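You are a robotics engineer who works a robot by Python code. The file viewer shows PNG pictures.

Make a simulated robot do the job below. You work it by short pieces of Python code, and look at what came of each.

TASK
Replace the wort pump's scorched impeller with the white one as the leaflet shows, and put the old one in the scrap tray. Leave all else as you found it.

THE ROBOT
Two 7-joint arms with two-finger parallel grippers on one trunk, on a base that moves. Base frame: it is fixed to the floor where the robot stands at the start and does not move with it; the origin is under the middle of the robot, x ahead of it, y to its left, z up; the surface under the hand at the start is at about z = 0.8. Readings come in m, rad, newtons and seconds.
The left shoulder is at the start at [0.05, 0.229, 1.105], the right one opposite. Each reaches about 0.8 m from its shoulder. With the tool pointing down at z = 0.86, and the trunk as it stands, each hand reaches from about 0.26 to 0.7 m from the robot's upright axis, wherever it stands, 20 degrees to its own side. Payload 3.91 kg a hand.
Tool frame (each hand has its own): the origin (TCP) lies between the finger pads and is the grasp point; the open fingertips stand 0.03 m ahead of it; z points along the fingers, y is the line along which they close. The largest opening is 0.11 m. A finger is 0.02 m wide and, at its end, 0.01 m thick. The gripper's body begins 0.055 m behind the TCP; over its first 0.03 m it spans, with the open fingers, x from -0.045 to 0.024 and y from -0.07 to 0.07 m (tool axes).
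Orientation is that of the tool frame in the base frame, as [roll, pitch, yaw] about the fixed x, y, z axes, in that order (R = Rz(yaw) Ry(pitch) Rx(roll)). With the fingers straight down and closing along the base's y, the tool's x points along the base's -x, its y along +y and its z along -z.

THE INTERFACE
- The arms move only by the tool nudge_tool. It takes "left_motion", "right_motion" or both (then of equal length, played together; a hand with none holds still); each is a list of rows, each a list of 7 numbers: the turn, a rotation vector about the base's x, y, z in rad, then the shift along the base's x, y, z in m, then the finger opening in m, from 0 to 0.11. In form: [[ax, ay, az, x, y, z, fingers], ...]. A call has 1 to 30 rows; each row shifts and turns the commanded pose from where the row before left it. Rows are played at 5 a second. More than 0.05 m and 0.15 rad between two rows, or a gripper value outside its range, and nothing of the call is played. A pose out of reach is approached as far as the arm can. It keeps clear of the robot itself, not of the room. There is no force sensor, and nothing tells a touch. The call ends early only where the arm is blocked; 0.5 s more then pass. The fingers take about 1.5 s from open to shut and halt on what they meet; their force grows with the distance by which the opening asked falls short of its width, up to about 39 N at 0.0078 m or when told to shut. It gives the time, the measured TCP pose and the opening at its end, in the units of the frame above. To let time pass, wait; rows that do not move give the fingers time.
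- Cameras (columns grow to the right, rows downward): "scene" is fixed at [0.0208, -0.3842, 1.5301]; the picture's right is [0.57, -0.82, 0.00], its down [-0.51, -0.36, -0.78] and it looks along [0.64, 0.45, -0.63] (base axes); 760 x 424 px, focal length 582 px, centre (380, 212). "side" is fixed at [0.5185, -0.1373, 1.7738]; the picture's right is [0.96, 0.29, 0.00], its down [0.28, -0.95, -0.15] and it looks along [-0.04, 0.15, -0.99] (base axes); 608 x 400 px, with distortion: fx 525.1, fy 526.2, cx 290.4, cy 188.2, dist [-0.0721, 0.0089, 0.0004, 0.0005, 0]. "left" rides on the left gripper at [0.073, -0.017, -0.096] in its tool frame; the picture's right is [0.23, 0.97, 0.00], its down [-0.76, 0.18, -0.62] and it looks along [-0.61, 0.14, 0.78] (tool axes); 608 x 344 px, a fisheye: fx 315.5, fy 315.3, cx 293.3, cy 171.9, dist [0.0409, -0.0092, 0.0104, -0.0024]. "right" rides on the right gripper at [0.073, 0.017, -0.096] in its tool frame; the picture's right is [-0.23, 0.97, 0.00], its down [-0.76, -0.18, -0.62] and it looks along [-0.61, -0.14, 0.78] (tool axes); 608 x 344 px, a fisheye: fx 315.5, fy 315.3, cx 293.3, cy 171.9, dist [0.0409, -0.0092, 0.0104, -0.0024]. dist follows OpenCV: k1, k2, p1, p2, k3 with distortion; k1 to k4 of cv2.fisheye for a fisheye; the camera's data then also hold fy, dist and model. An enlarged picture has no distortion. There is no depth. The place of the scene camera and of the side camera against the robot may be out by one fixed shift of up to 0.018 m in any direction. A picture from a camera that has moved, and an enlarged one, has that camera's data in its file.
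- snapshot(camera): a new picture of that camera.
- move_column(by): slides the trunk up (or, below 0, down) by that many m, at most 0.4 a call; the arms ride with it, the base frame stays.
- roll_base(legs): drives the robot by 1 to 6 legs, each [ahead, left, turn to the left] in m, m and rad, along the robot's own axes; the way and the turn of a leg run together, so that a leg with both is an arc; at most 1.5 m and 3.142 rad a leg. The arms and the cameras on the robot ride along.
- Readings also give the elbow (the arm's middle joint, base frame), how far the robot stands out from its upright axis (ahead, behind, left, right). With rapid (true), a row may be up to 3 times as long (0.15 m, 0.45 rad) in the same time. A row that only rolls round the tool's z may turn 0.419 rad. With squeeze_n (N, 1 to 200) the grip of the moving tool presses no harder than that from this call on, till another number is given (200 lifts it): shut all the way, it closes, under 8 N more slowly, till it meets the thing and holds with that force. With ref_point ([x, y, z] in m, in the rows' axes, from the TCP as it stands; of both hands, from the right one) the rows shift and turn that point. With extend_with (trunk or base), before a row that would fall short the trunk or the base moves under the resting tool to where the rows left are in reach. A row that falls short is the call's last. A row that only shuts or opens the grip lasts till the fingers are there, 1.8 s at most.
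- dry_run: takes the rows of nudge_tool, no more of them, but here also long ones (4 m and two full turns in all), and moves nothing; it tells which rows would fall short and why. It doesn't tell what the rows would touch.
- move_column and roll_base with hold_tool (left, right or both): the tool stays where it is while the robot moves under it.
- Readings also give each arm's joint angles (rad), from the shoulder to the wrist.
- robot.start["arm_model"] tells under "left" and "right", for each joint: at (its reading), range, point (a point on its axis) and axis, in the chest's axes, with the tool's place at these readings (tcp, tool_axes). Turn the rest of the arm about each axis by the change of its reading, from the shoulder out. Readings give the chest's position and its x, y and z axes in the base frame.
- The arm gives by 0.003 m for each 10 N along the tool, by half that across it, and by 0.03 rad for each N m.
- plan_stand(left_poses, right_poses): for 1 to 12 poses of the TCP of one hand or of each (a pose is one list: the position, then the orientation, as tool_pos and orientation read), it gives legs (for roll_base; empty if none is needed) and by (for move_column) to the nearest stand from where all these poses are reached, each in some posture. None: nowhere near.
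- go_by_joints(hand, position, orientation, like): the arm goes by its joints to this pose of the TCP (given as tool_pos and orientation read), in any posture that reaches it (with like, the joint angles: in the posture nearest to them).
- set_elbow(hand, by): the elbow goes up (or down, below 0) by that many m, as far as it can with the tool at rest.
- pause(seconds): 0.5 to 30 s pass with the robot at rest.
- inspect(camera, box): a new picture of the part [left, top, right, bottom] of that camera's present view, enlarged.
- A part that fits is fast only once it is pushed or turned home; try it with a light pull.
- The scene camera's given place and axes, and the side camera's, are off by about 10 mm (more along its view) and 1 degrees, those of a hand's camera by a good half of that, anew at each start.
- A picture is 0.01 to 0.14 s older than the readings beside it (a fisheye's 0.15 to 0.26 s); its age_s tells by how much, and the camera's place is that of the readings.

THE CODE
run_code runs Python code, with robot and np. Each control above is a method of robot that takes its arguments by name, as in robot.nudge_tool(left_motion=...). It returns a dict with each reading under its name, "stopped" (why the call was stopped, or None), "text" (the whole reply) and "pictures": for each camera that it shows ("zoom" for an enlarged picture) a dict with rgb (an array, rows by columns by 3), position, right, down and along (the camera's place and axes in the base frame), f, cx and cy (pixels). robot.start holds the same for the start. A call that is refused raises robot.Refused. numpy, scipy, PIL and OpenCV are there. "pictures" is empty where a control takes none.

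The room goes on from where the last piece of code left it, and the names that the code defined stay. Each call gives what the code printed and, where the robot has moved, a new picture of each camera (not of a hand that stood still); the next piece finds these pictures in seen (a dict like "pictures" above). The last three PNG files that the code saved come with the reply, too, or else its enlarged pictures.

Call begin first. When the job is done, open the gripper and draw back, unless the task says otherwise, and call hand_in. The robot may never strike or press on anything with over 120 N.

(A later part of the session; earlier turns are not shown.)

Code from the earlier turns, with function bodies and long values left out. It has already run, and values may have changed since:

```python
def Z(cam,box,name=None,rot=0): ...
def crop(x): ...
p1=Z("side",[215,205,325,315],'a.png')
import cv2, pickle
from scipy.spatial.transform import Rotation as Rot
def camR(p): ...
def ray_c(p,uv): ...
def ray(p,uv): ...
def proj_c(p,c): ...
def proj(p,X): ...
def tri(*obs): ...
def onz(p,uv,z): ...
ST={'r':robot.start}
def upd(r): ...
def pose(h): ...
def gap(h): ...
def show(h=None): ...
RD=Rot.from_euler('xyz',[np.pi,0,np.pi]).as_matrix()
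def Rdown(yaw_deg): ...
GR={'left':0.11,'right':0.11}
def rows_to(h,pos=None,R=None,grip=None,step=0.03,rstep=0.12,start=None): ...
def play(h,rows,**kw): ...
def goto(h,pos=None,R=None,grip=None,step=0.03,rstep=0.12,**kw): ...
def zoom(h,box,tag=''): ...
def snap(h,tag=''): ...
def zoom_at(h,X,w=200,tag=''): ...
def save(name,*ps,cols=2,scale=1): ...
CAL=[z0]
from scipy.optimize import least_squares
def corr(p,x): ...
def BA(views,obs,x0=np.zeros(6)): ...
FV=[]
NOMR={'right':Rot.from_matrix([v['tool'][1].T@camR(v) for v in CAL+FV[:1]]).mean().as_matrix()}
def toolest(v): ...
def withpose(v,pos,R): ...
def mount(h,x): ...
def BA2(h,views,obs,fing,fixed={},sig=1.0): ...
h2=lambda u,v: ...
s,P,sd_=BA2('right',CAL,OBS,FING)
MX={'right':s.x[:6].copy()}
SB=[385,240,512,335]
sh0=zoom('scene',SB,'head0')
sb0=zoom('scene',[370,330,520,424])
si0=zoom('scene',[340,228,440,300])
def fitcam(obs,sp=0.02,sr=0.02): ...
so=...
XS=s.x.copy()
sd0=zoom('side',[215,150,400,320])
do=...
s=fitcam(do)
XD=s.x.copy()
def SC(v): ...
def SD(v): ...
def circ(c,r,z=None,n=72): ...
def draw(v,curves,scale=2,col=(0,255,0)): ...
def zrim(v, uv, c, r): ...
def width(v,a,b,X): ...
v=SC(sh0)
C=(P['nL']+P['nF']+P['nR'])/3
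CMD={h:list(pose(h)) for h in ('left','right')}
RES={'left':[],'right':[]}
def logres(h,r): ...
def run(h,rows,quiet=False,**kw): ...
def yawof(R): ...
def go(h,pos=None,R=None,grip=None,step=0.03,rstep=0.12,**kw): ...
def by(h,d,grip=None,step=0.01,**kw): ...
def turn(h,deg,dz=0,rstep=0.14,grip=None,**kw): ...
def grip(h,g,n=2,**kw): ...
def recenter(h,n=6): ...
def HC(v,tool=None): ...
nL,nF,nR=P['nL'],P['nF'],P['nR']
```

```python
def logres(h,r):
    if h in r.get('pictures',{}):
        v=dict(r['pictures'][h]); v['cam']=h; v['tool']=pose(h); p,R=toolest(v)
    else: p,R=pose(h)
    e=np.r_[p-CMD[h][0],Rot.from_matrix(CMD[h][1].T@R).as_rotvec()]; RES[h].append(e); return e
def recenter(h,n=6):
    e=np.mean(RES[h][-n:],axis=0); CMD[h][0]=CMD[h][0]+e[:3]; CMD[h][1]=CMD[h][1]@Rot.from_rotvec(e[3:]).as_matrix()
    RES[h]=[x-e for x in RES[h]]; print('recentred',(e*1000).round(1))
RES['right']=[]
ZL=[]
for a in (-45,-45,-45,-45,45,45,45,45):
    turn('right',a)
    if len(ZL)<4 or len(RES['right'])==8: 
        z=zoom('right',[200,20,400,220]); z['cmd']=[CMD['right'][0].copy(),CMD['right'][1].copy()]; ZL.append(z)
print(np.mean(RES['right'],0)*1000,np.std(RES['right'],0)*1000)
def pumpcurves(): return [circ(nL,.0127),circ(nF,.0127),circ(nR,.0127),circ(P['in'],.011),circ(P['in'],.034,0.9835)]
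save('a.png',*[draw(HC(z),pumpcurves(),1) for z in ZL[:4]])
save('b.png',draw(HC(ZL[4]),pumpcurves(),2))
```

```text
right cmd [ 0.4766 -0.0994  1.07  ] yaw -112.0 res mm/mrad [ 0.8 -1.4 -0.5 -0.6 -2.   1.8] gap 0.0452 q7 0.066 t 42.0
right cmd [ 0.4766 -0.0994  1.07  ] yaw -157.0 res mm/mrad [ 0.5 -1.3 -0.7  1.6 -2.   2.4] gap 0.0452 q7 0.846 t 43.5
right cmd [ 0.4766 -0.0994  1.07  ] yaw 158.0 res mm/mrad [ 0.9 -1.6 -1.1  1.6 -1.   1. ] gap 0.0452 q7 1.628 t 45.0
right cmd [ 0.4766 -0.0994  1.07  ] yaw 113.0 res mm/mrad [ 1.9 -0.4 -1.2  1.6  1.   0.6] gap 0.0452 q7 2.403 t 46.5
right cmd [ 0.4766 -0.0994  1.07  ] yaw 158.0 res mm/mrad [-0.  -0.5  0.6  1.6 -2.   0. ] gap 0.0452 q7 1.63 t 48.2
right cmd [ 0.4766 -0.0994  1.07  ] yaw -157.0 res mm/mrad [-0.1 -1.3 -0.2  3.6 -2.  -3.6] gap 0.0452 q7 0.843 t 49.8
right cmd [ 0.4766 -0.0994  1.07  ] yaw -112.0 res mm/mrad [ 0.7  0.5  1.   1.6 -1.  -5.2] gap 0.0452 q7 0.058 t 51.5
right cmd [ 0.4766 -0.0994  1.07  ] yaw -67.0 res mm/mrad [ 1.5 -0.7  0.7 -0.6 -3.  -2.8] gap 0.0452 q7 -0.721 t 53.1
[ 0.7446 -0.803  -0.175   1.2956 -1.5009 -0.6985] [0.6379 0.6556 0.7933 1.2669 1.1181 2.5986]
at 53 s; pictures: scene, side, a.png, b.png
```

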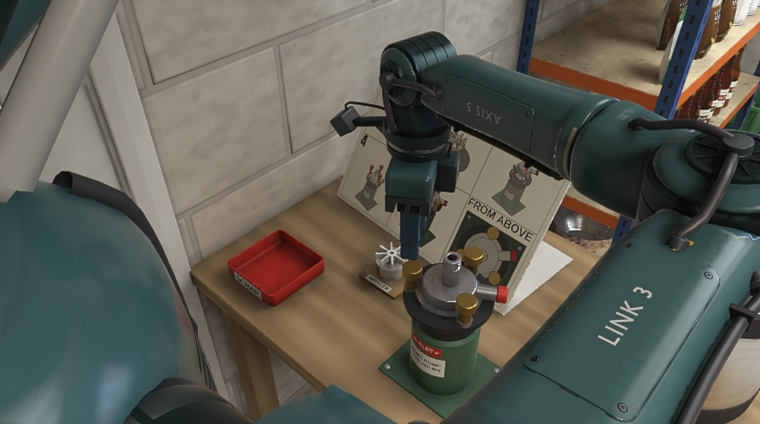

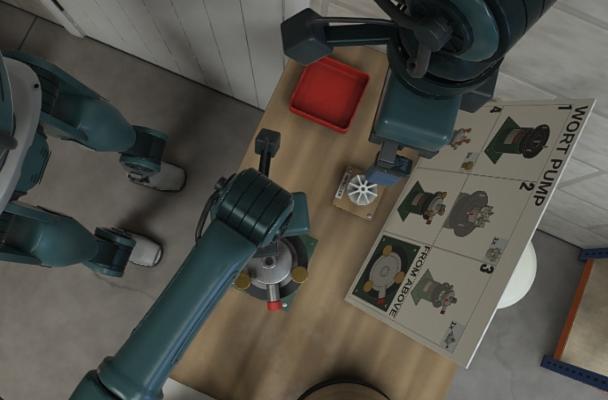

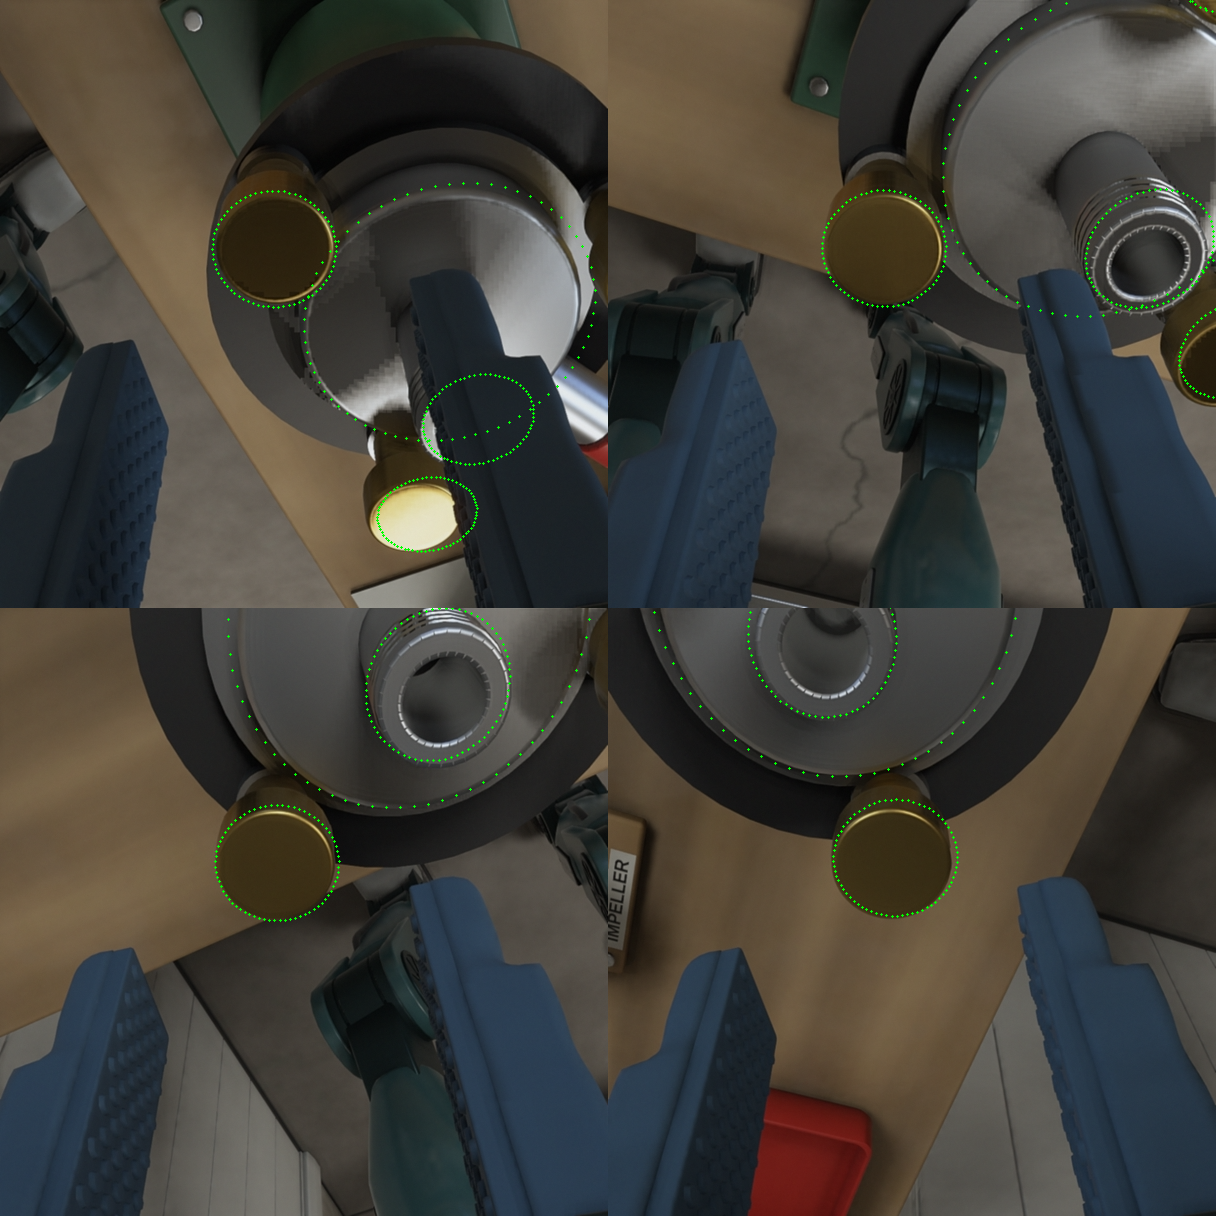

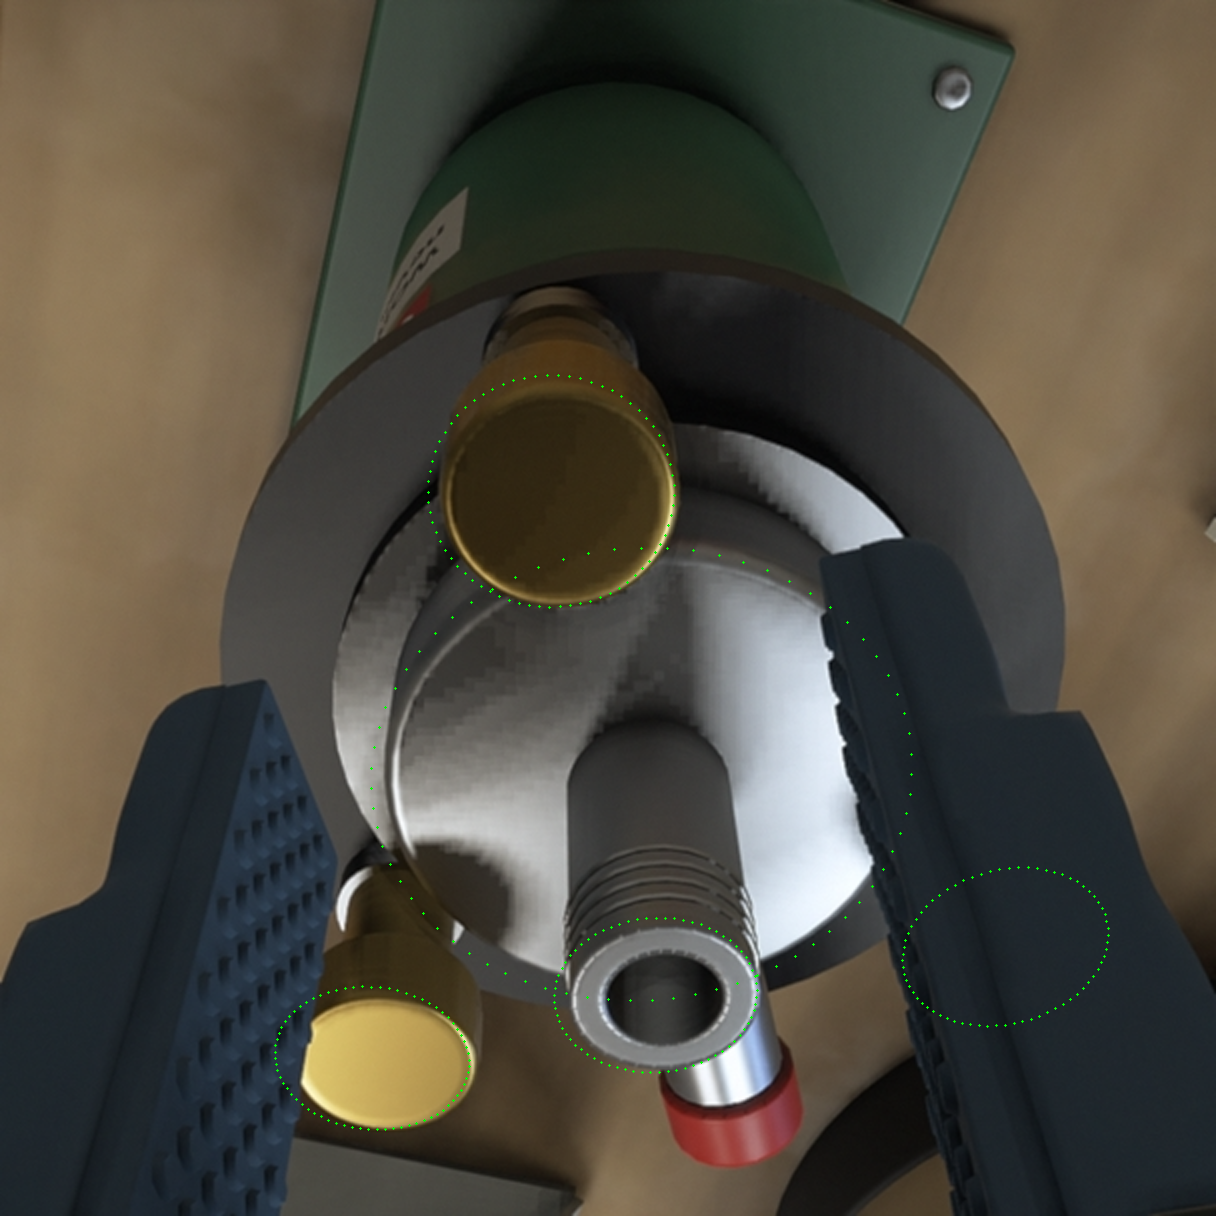

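```python
recenter('right',8)
go('right',[nL[0],nL[1],1.07],Rdown(-67))
turn('right',-180)
go('right',[nL[0],nL[1],1.035],grip=0.038,step=0.01)
go('right',[nL[0],nL[1],1.018],step=0.005)
def fingers(h,tool=None,g=None):
    tp,tR=CMD[h] if tool is None else tool; g=gap(h) if g is None else g; out=[]
    for s in (-1,1):
        pts=[[-.0095,s*g/2,.03],[.0095,s*g/2,.03],[.0095,s*(g/2+.01),.03],[-.0095,s*(g/2+.01),.03],[-.0095,s*g/2,.03]]
        out.append(np.vstack([np.linspace(a,b,8) for a,b in zip(pts,pts[1:])])@tR.T+tp)
    return out
HB=[200,60,400,260]
zs=zoom('scene',[385,225,512,335]); zh=zoom('right',HB)
save('a.png',draw(SC(zs),fingers('right'),2)); save('b.png',draw(HC(zh,CMD['right']),[circ(nL,.012)],1))
```

```text
recentred [ 0.7 -0.8 -0.2  1.3 -1.5 -0.7]
right cmd [ 0.4766 -0.0994  1.07  ] yaw -67.0 res mm/mrad [ 0.9  1.2  1.3  1.6 -1.   0.2] gap 0.0452 q7 -0.716 t 53.6
right cmd [ 0.4766 -0.0994  1.07  ] yaw 113.0 res mm/mrad [-0.3 -0.4 -0.1 -1.6 -2.   3.6] gap 0.0452 q7 2.414 t 58.6
right cmd [ 0.4766 -0.0994  1.035 ] yaw 113.0 res mm/mrad [ 1.7  0.9 -0.9 -3.6 -2.   3.6] gap 0.0381 q7 2.416 t 59.8
right cmd [ 0.4766 -0.0994  1.018 ] yaw 113.0 res mm/mrad [ 0.4  1.1  0.3 -1.6 -0.   3.6] gap 0.0381 q7 2.419 t 61.0
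at 61 s; pictures: scene, right, side, a.png, b.png
```

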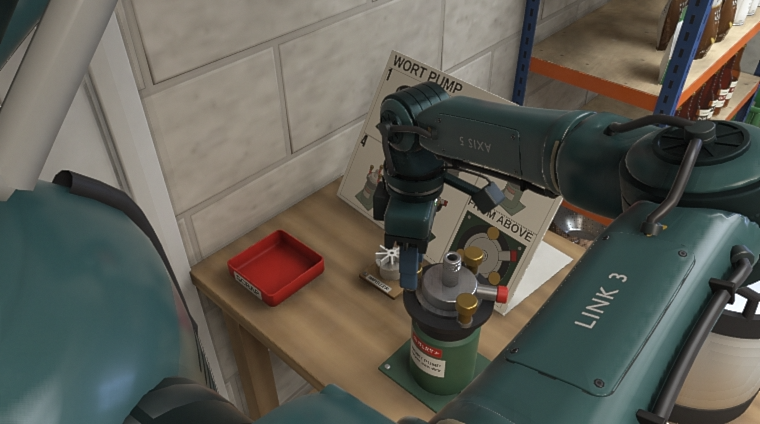

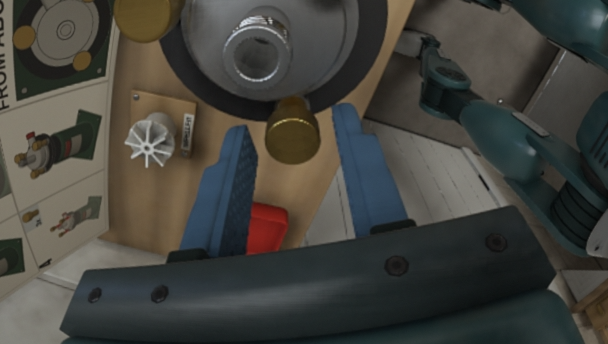

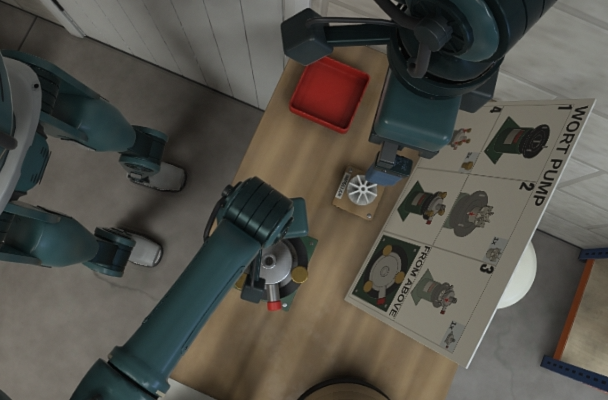

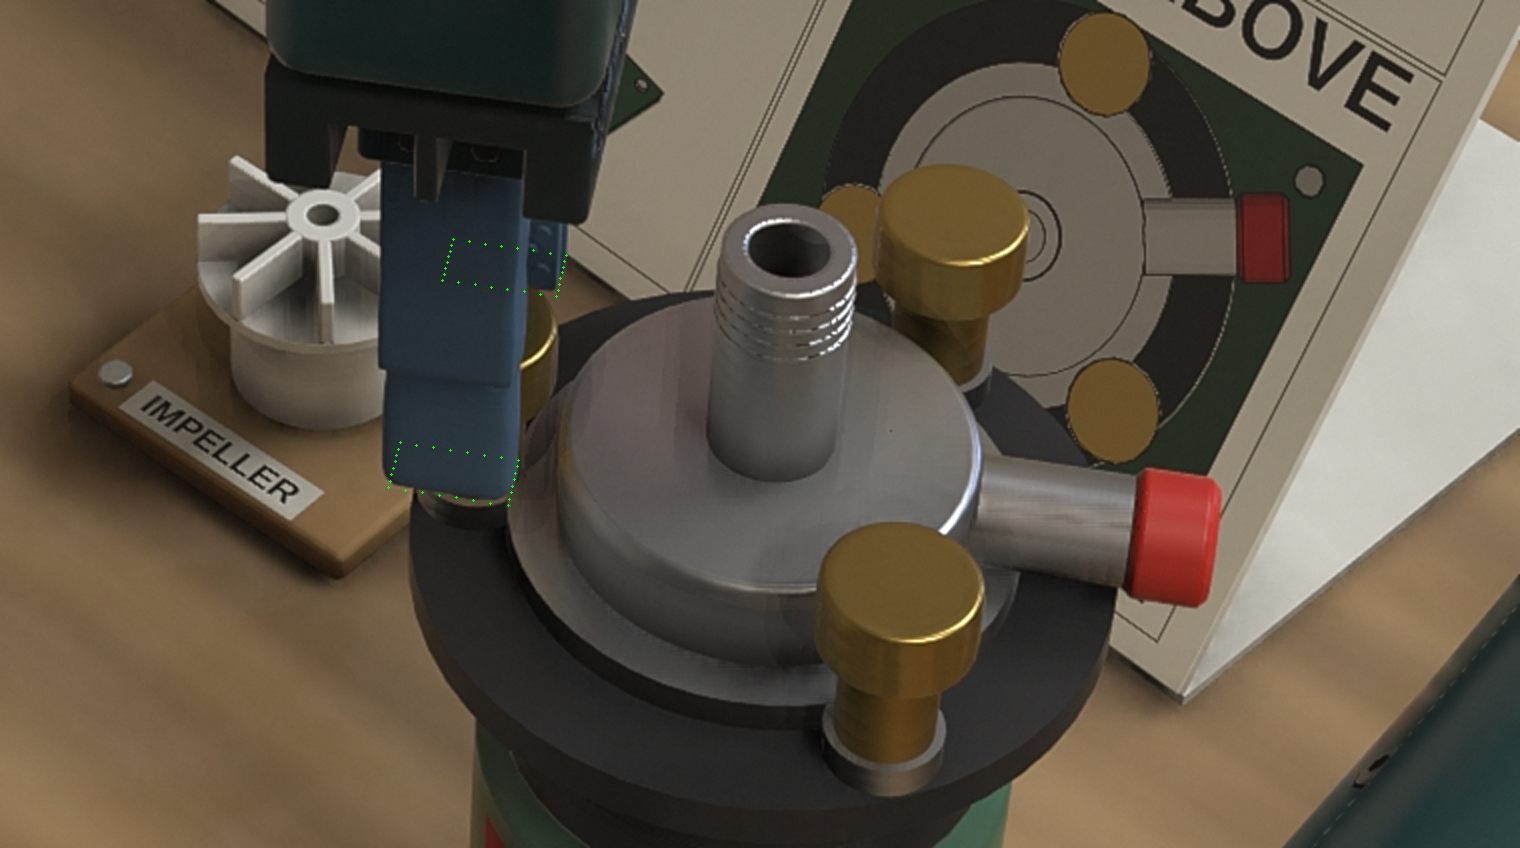

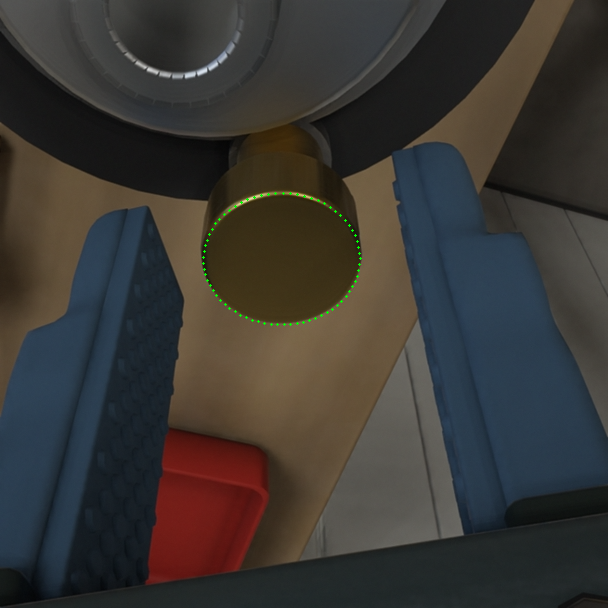

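```python
by('right',[0,0,-0.0015])
grip('right',0.0,squeeze_n=12)
za=zoom('right',HB); sa=zoom('scene',[385,240,450,310])
by('right',[0,0,0.003],step=0.001)
zb=zoom('right',HB); sb=zoom('scene',[385,240,450,310])
save('a.png',za,zb); save('b.png',sa,sb)
```

```text
right cmd [ 0.4766 -0.0994  1.0165] yaw 113.0 res mm/mrad [-1.6  0.6 -0.3 -2.6 -0.   3.6] gap 0.0381 q7 2.423 t 61.5
right cmd [ 0.4766 -0.0994  1.0165] yaw 113.0 res mm/mrad [-0.2  1.1  0.1 -0.6 -0.   3.6] gap 0.0242 q7 2.424 t 63.3
right cmd [ 0.4766 -0.0994  1.0195] yaw 113.0 res mm/mrad [-0.1  1.1 -2.9 -2.6 -0.   3.6] gap 0.0242 q7 2.423 t 64.0
at 64 s; pictures: scene, right, side, a.png, b.png
```

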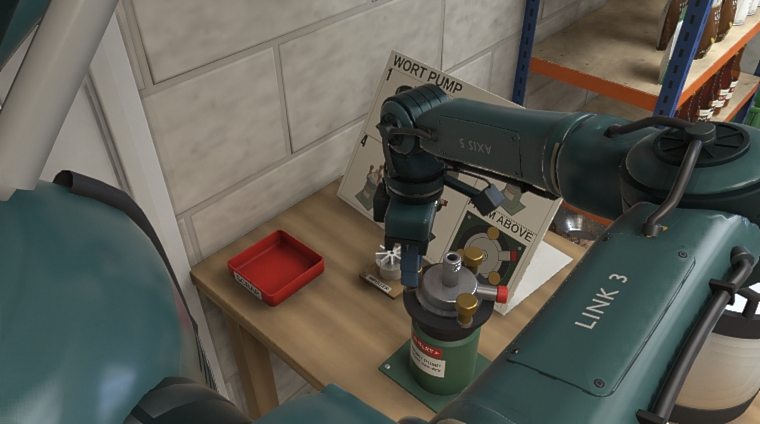

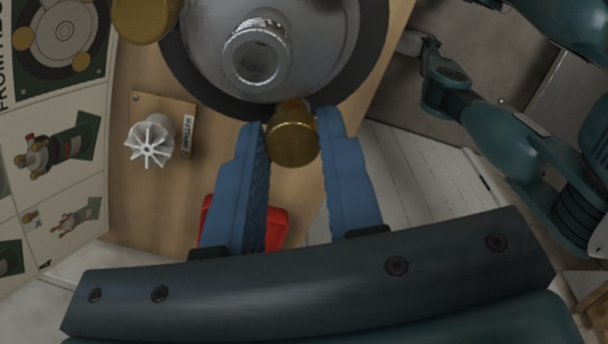

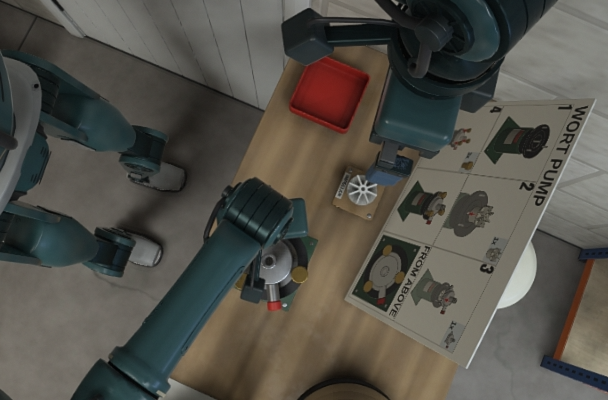

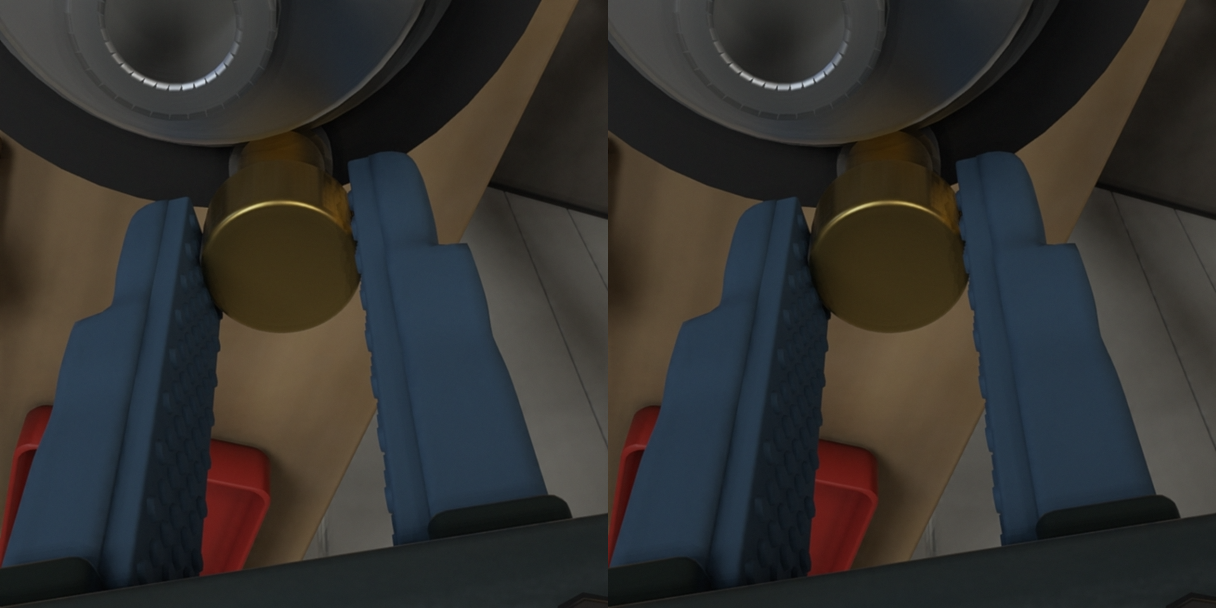

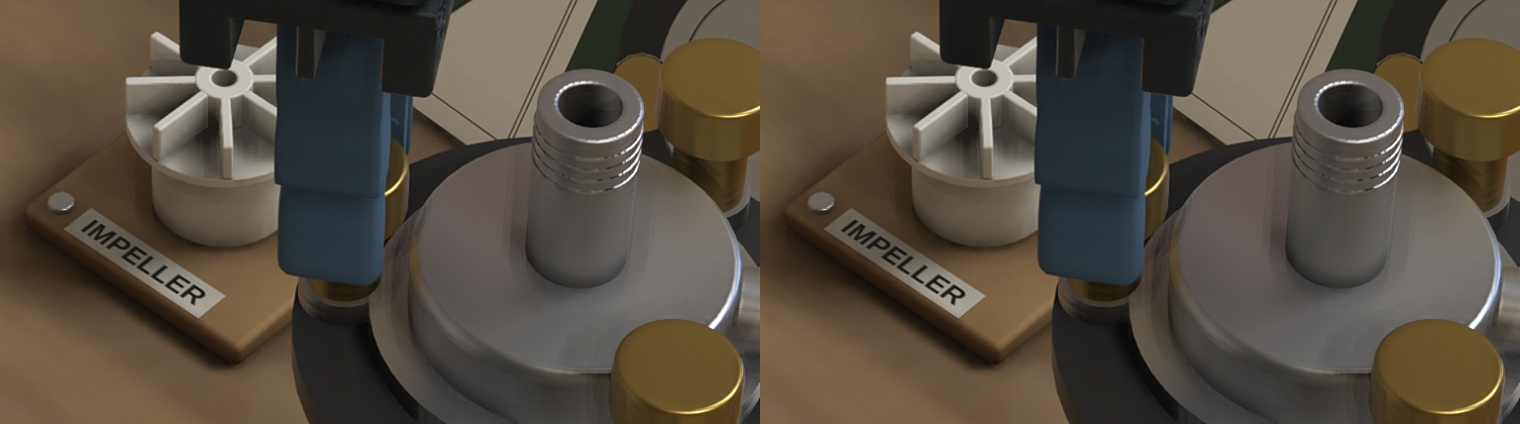

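```python
by('right',[0,0,-0.003],step=0.001)
grip('right',0.0,squeeze_n=39)
NB=[245,95,345,195]; SN=[385,245,445,305]
za=zoom('right',NB); sa=zoom('scene',SN)
turn('right',20,rstep=0.07)
zb=zoom('right',NB); sb=zoom('scene',SN)
turn('right',70,rstep=0.1)
zc=zoom('right',NB); sc=zoom('scene',SN)
save('a.png',za,zb,zc,cols=3); save('b.png',sa,sb,sc)
```

```text
right cmd [ 0.4766 -0.0994  1.0165] yaw 113.0 res mm/mrad [-0.1  1.1  0.2 -0.6 -0.   3.6] gap 0.0242 q7 2.423 t 65.4
right cmd [ 0.4766 -0.0994  1.0165] yaw 113.0 res mm/mrad [-0.1  1.1  0.2 -0.6 -0.   3.6] gap 0.0241 q7 2.423 t 65.9
right cmd [ 0.4766 -0.0994  1.0165] yaw 133.0 res mm/mrad [-0.2  1.1  0.2 -1.6 -0.   0.7] gap 0.0241 q7 2.073 t 67.3
right cmd [ 0.4766 -0.0994  1.0165] yaw -157.0 res mm/mrad [-0.2  0.9  0.3 -1.6 -1.   6.4] gap 0.0241 q7 0.86 t 70.2
at 70 s; pictures: scene, right, side, a.png, b.png
```

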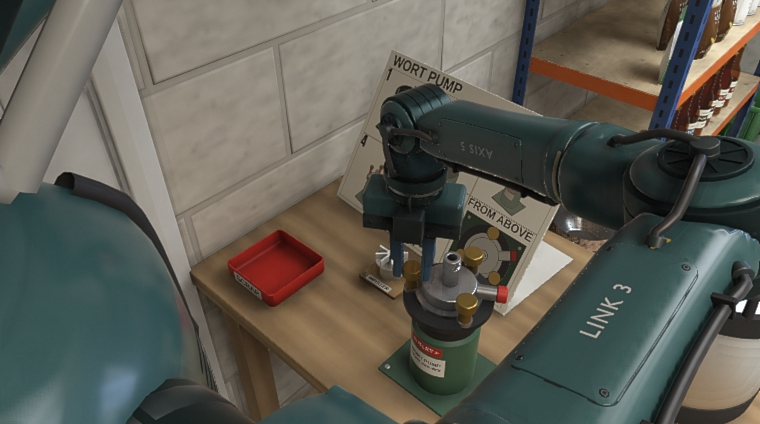

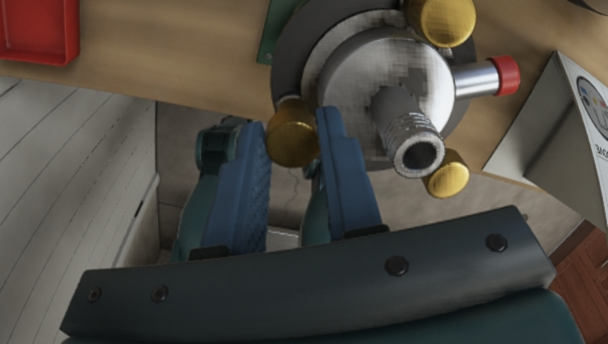

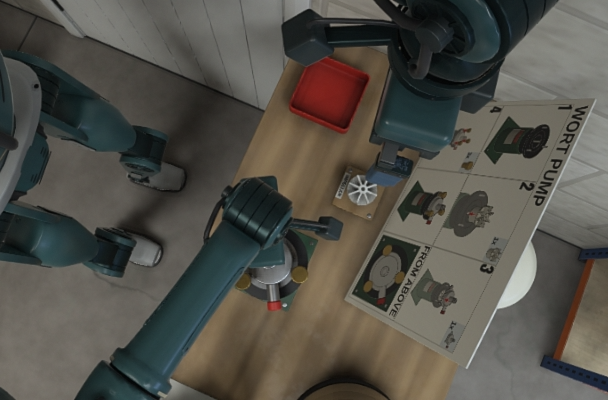

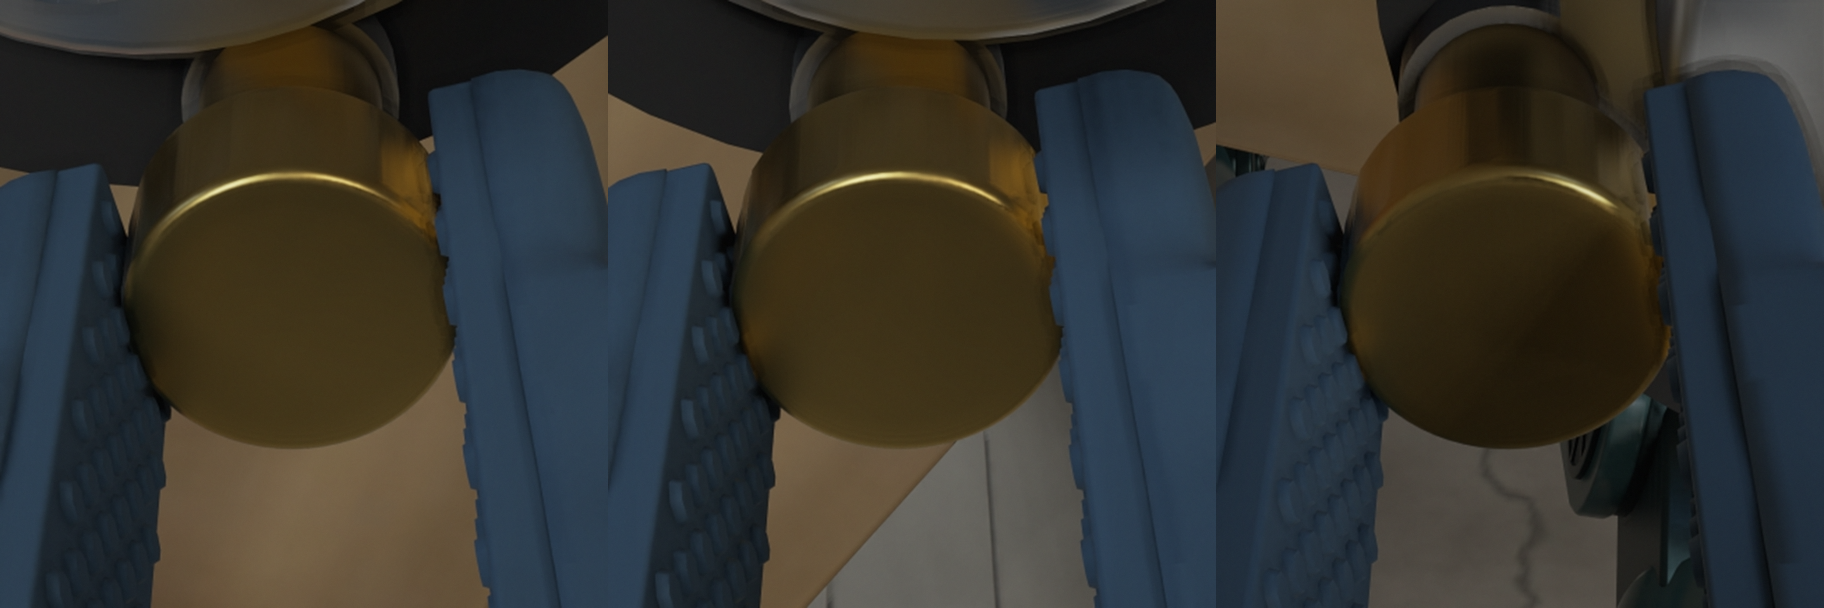

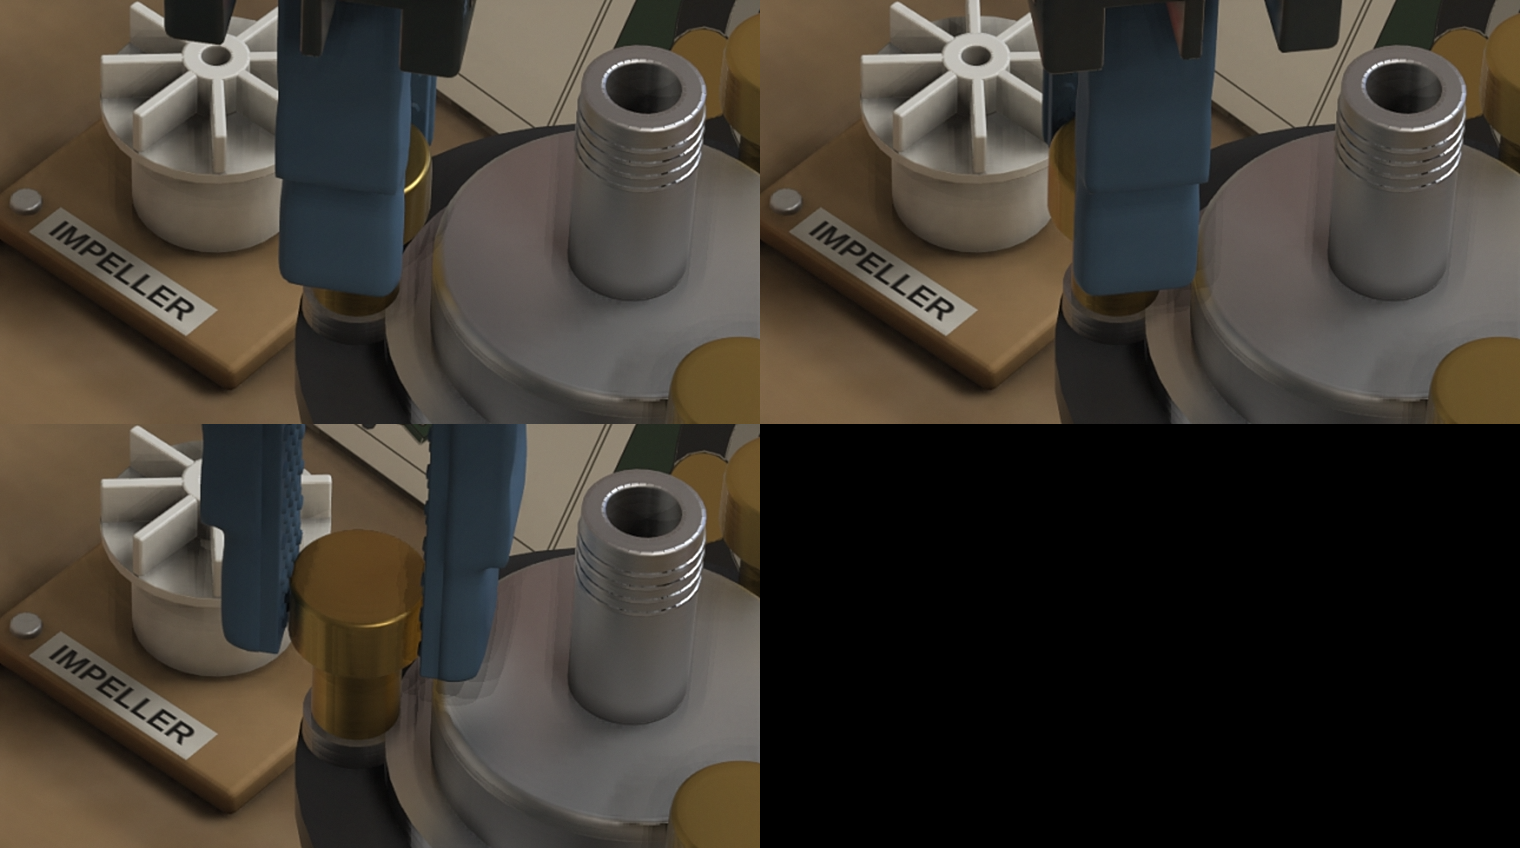

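```python
turn('right',90,rstep=0.1,dz=0.0005)
za=zoom('right',NB); sa=zoom('scene',SN)
turn('right',45,rstep=0.1,dz=0.0005)
zb=zoom('right',NB); sb=zoom('scene',SN)
by('right',[0,0,0.002],step=0.001)
zc=zoom('right',NB); sc=zoom('scene',SN)
save('a.png',za,zb,zc,cols=3); save('b.png',sa,sb,sc)
```

```text
right cmd [ 0.4766 -0.0994  1.017 ] yaw -67.0 res mm/mrad [-0.   0.7  0.  -0.6 -2.   4.2] gap 0.0241 q7 -0.707 t 73.7
right cmd [ 0.4766 -0.0994  1.0175] yaw -22.0 res mm/mrad [ 0.1  0.8 -0.4 -1.6 -1.   0.6] gap 0.0241 q7 -1.496 t 75.6
right cmd [ 0.4766 -0.0994  1.0195] yaw -22.0 res mm/mrad [ 0.1  0.8 -2.4 -1.6 -1.   0.6] gap 0.0241 q7 -1.496 t 76.2
at 76 s; pictures: scene, right, side, a.png, b.png
```

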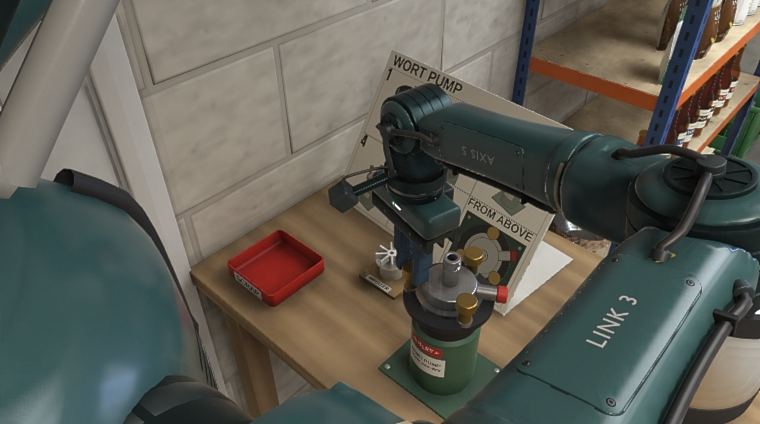

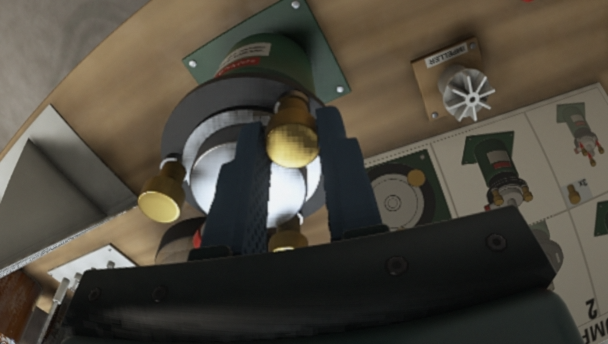

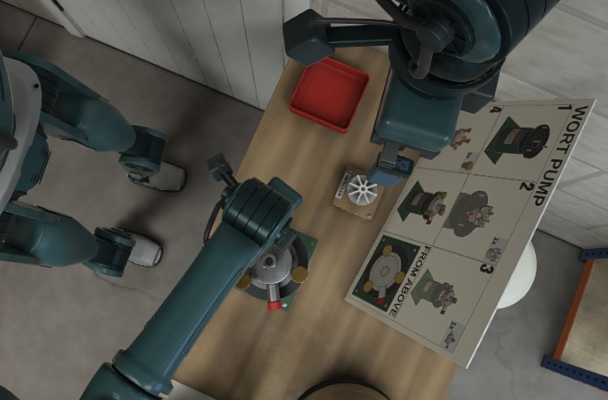

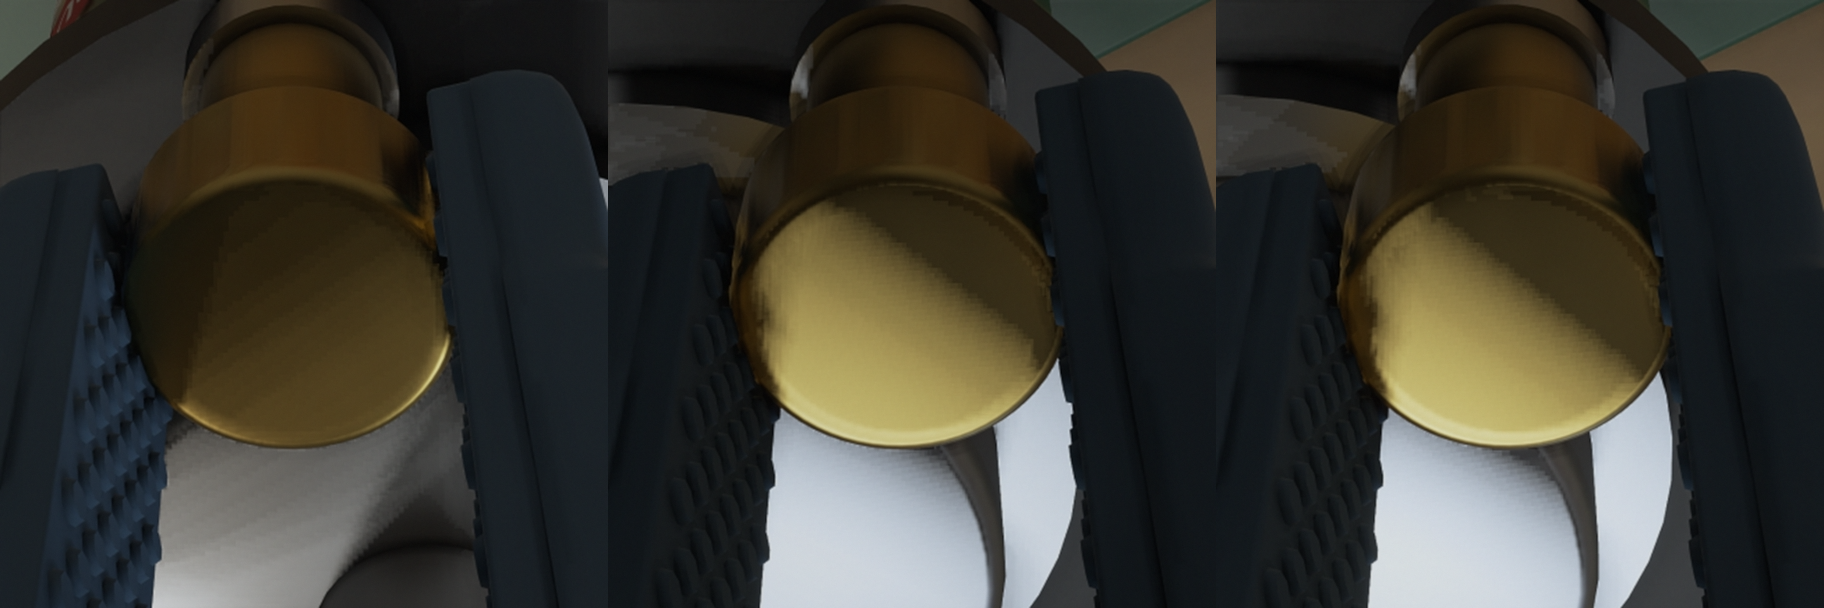

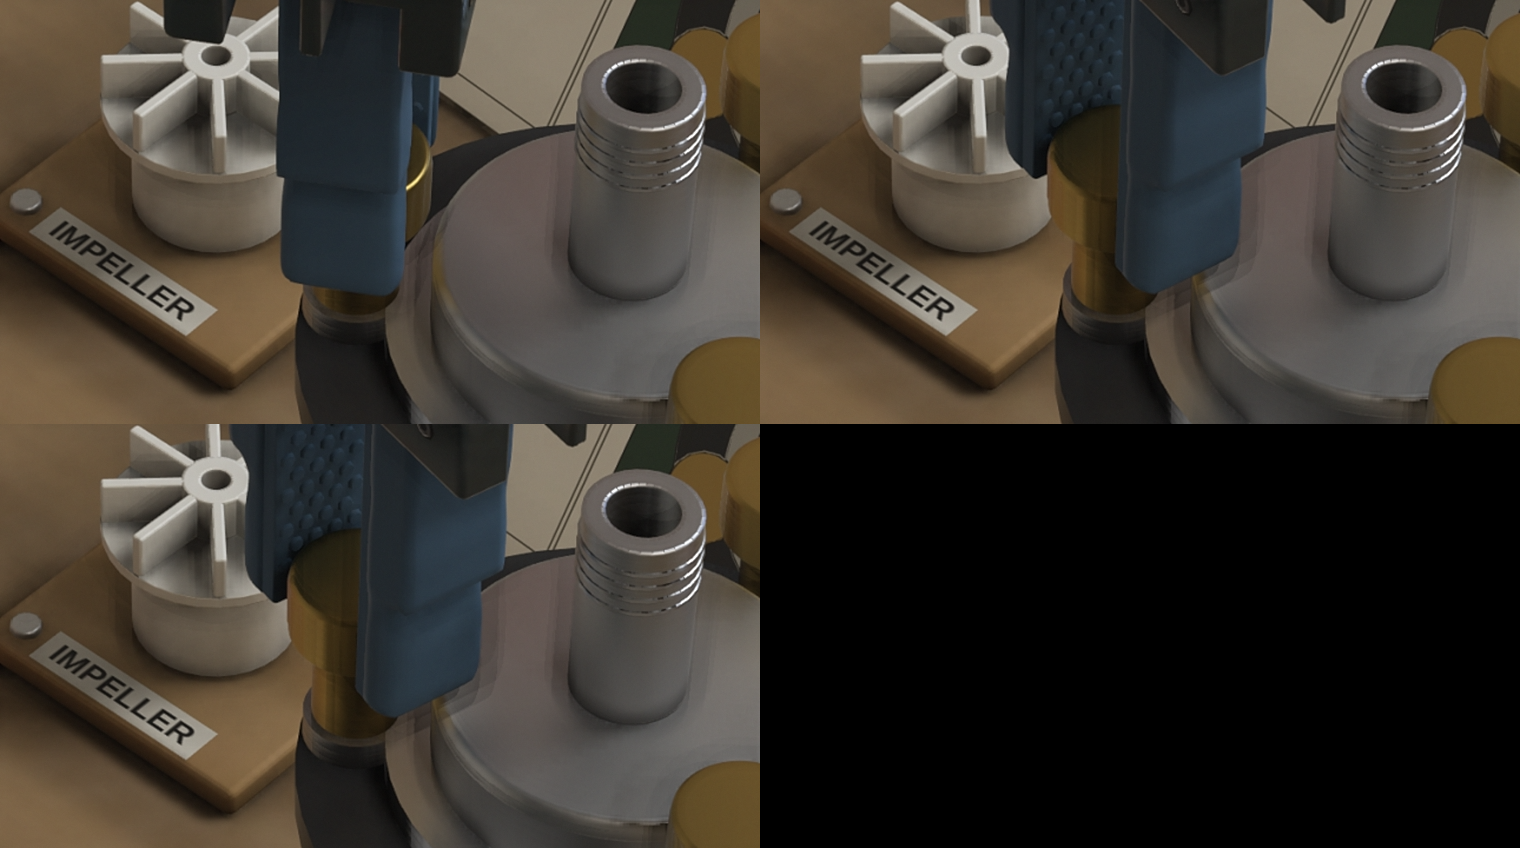

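```python
by('right',[0,0,-0.0025],step=0.001)
grip('right',0.032)
by('right',[0,0,0.05],step=0.015)
turn('right',-135,rstep=0.3)
s1=zoom('scene',SB)
def gray(v): return cv2.cvtColor(v['rgb'],cv2.COLOR_RGB2GRAY).astype(np.float32)
def shift(a,b,box):
    l,t,r_,bt=box; A=gray(a);B=gray(b)
    def g(I): 
        I=cv2.GaussianBlur(I,(0,0),1.0); return np.hypot(cv2.Sobel(I,cv2.CV_32F,1,0),cv2.Sobel(I,cv2.CV_32F,0,1))**.5
    A=g(A);B=g(B);m=40
    Bp=cv2.copyMakeBorder(B,m,m,m,m,cv2.BORDER_REPLICATE)
    res=cv2.matchTemplate(Bp[t:bt+2*m,l:r_+2*m],A[t:bt,l:r_],cv2.TM_CCOEFF_NORMED)
    y,x=np.unravel_index(res.argmax(),res.shape)
    def sub(a,b,c): return (a-c)/(2*(a-2*b+c))
    try: dx,dy=sub(*res[y,x-1:x+2]),sub(*res[y-1:y+2,x])
    except Exception: dx=dy=0
    return round(x-m+dx,2),round(y-m+dy,2),round(float(res.max()),2)
print(shift(sh0,s1,(175,85,262,185)),shift(sh0,s1,(350,45,440,140)),shift(sh0,s1,(410,232,512,340)))
print('px per mm',proj(SC(sh0),nL+[0,0,.001])-proj(SC(sh0),nL))
save('a.png',sh0['rgb'][60:260,150:300],s1['rgb'][60:260,150:300],scale=4)
```

```text
right cmd [ 0.4766 -0.0994  1.017 ] yaw -22.0 res mm/mrad [ 0.1  0.8  0.1 -1.6 -1.   0.6] gap 0.0241 q7 -1.497 t 77.0
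right cmd [ 0.4766 -0.0994  1.017 ] yaw -22.0 res mm/mrad [-2.2 -1.2 -1.2 -1.6 -1.   9.6] gap 0.0319 q7 -1.489 t 78.4
right cmd [ 0.4766 -0.0994  1.067 ] yaw -22.0 res mm/mrad [-1.8 -1.3  1.4 -1.6 -3.   9.6] gap 0.0319 q7 -1.491 t 79.6
right cmd [ 0.4766 -0.0994  1.067 ] yaw -157.0 res mm/mrad [-1.   1.2 -0.3 -0.6  1.   4.4] gap 0.0319 q7 0.843 t 81.6
(np.float64(-0.08), np.float64(-0.99), 0.96) (np.float64(0.06), np.float64(0.03), 0.96) (np.float64(-0.02), np.float64(0.03), 0.96)
px per mm [[ 0.0947 -2.6145]]
at 82 s; pictures: scene, right, side, a.png
```

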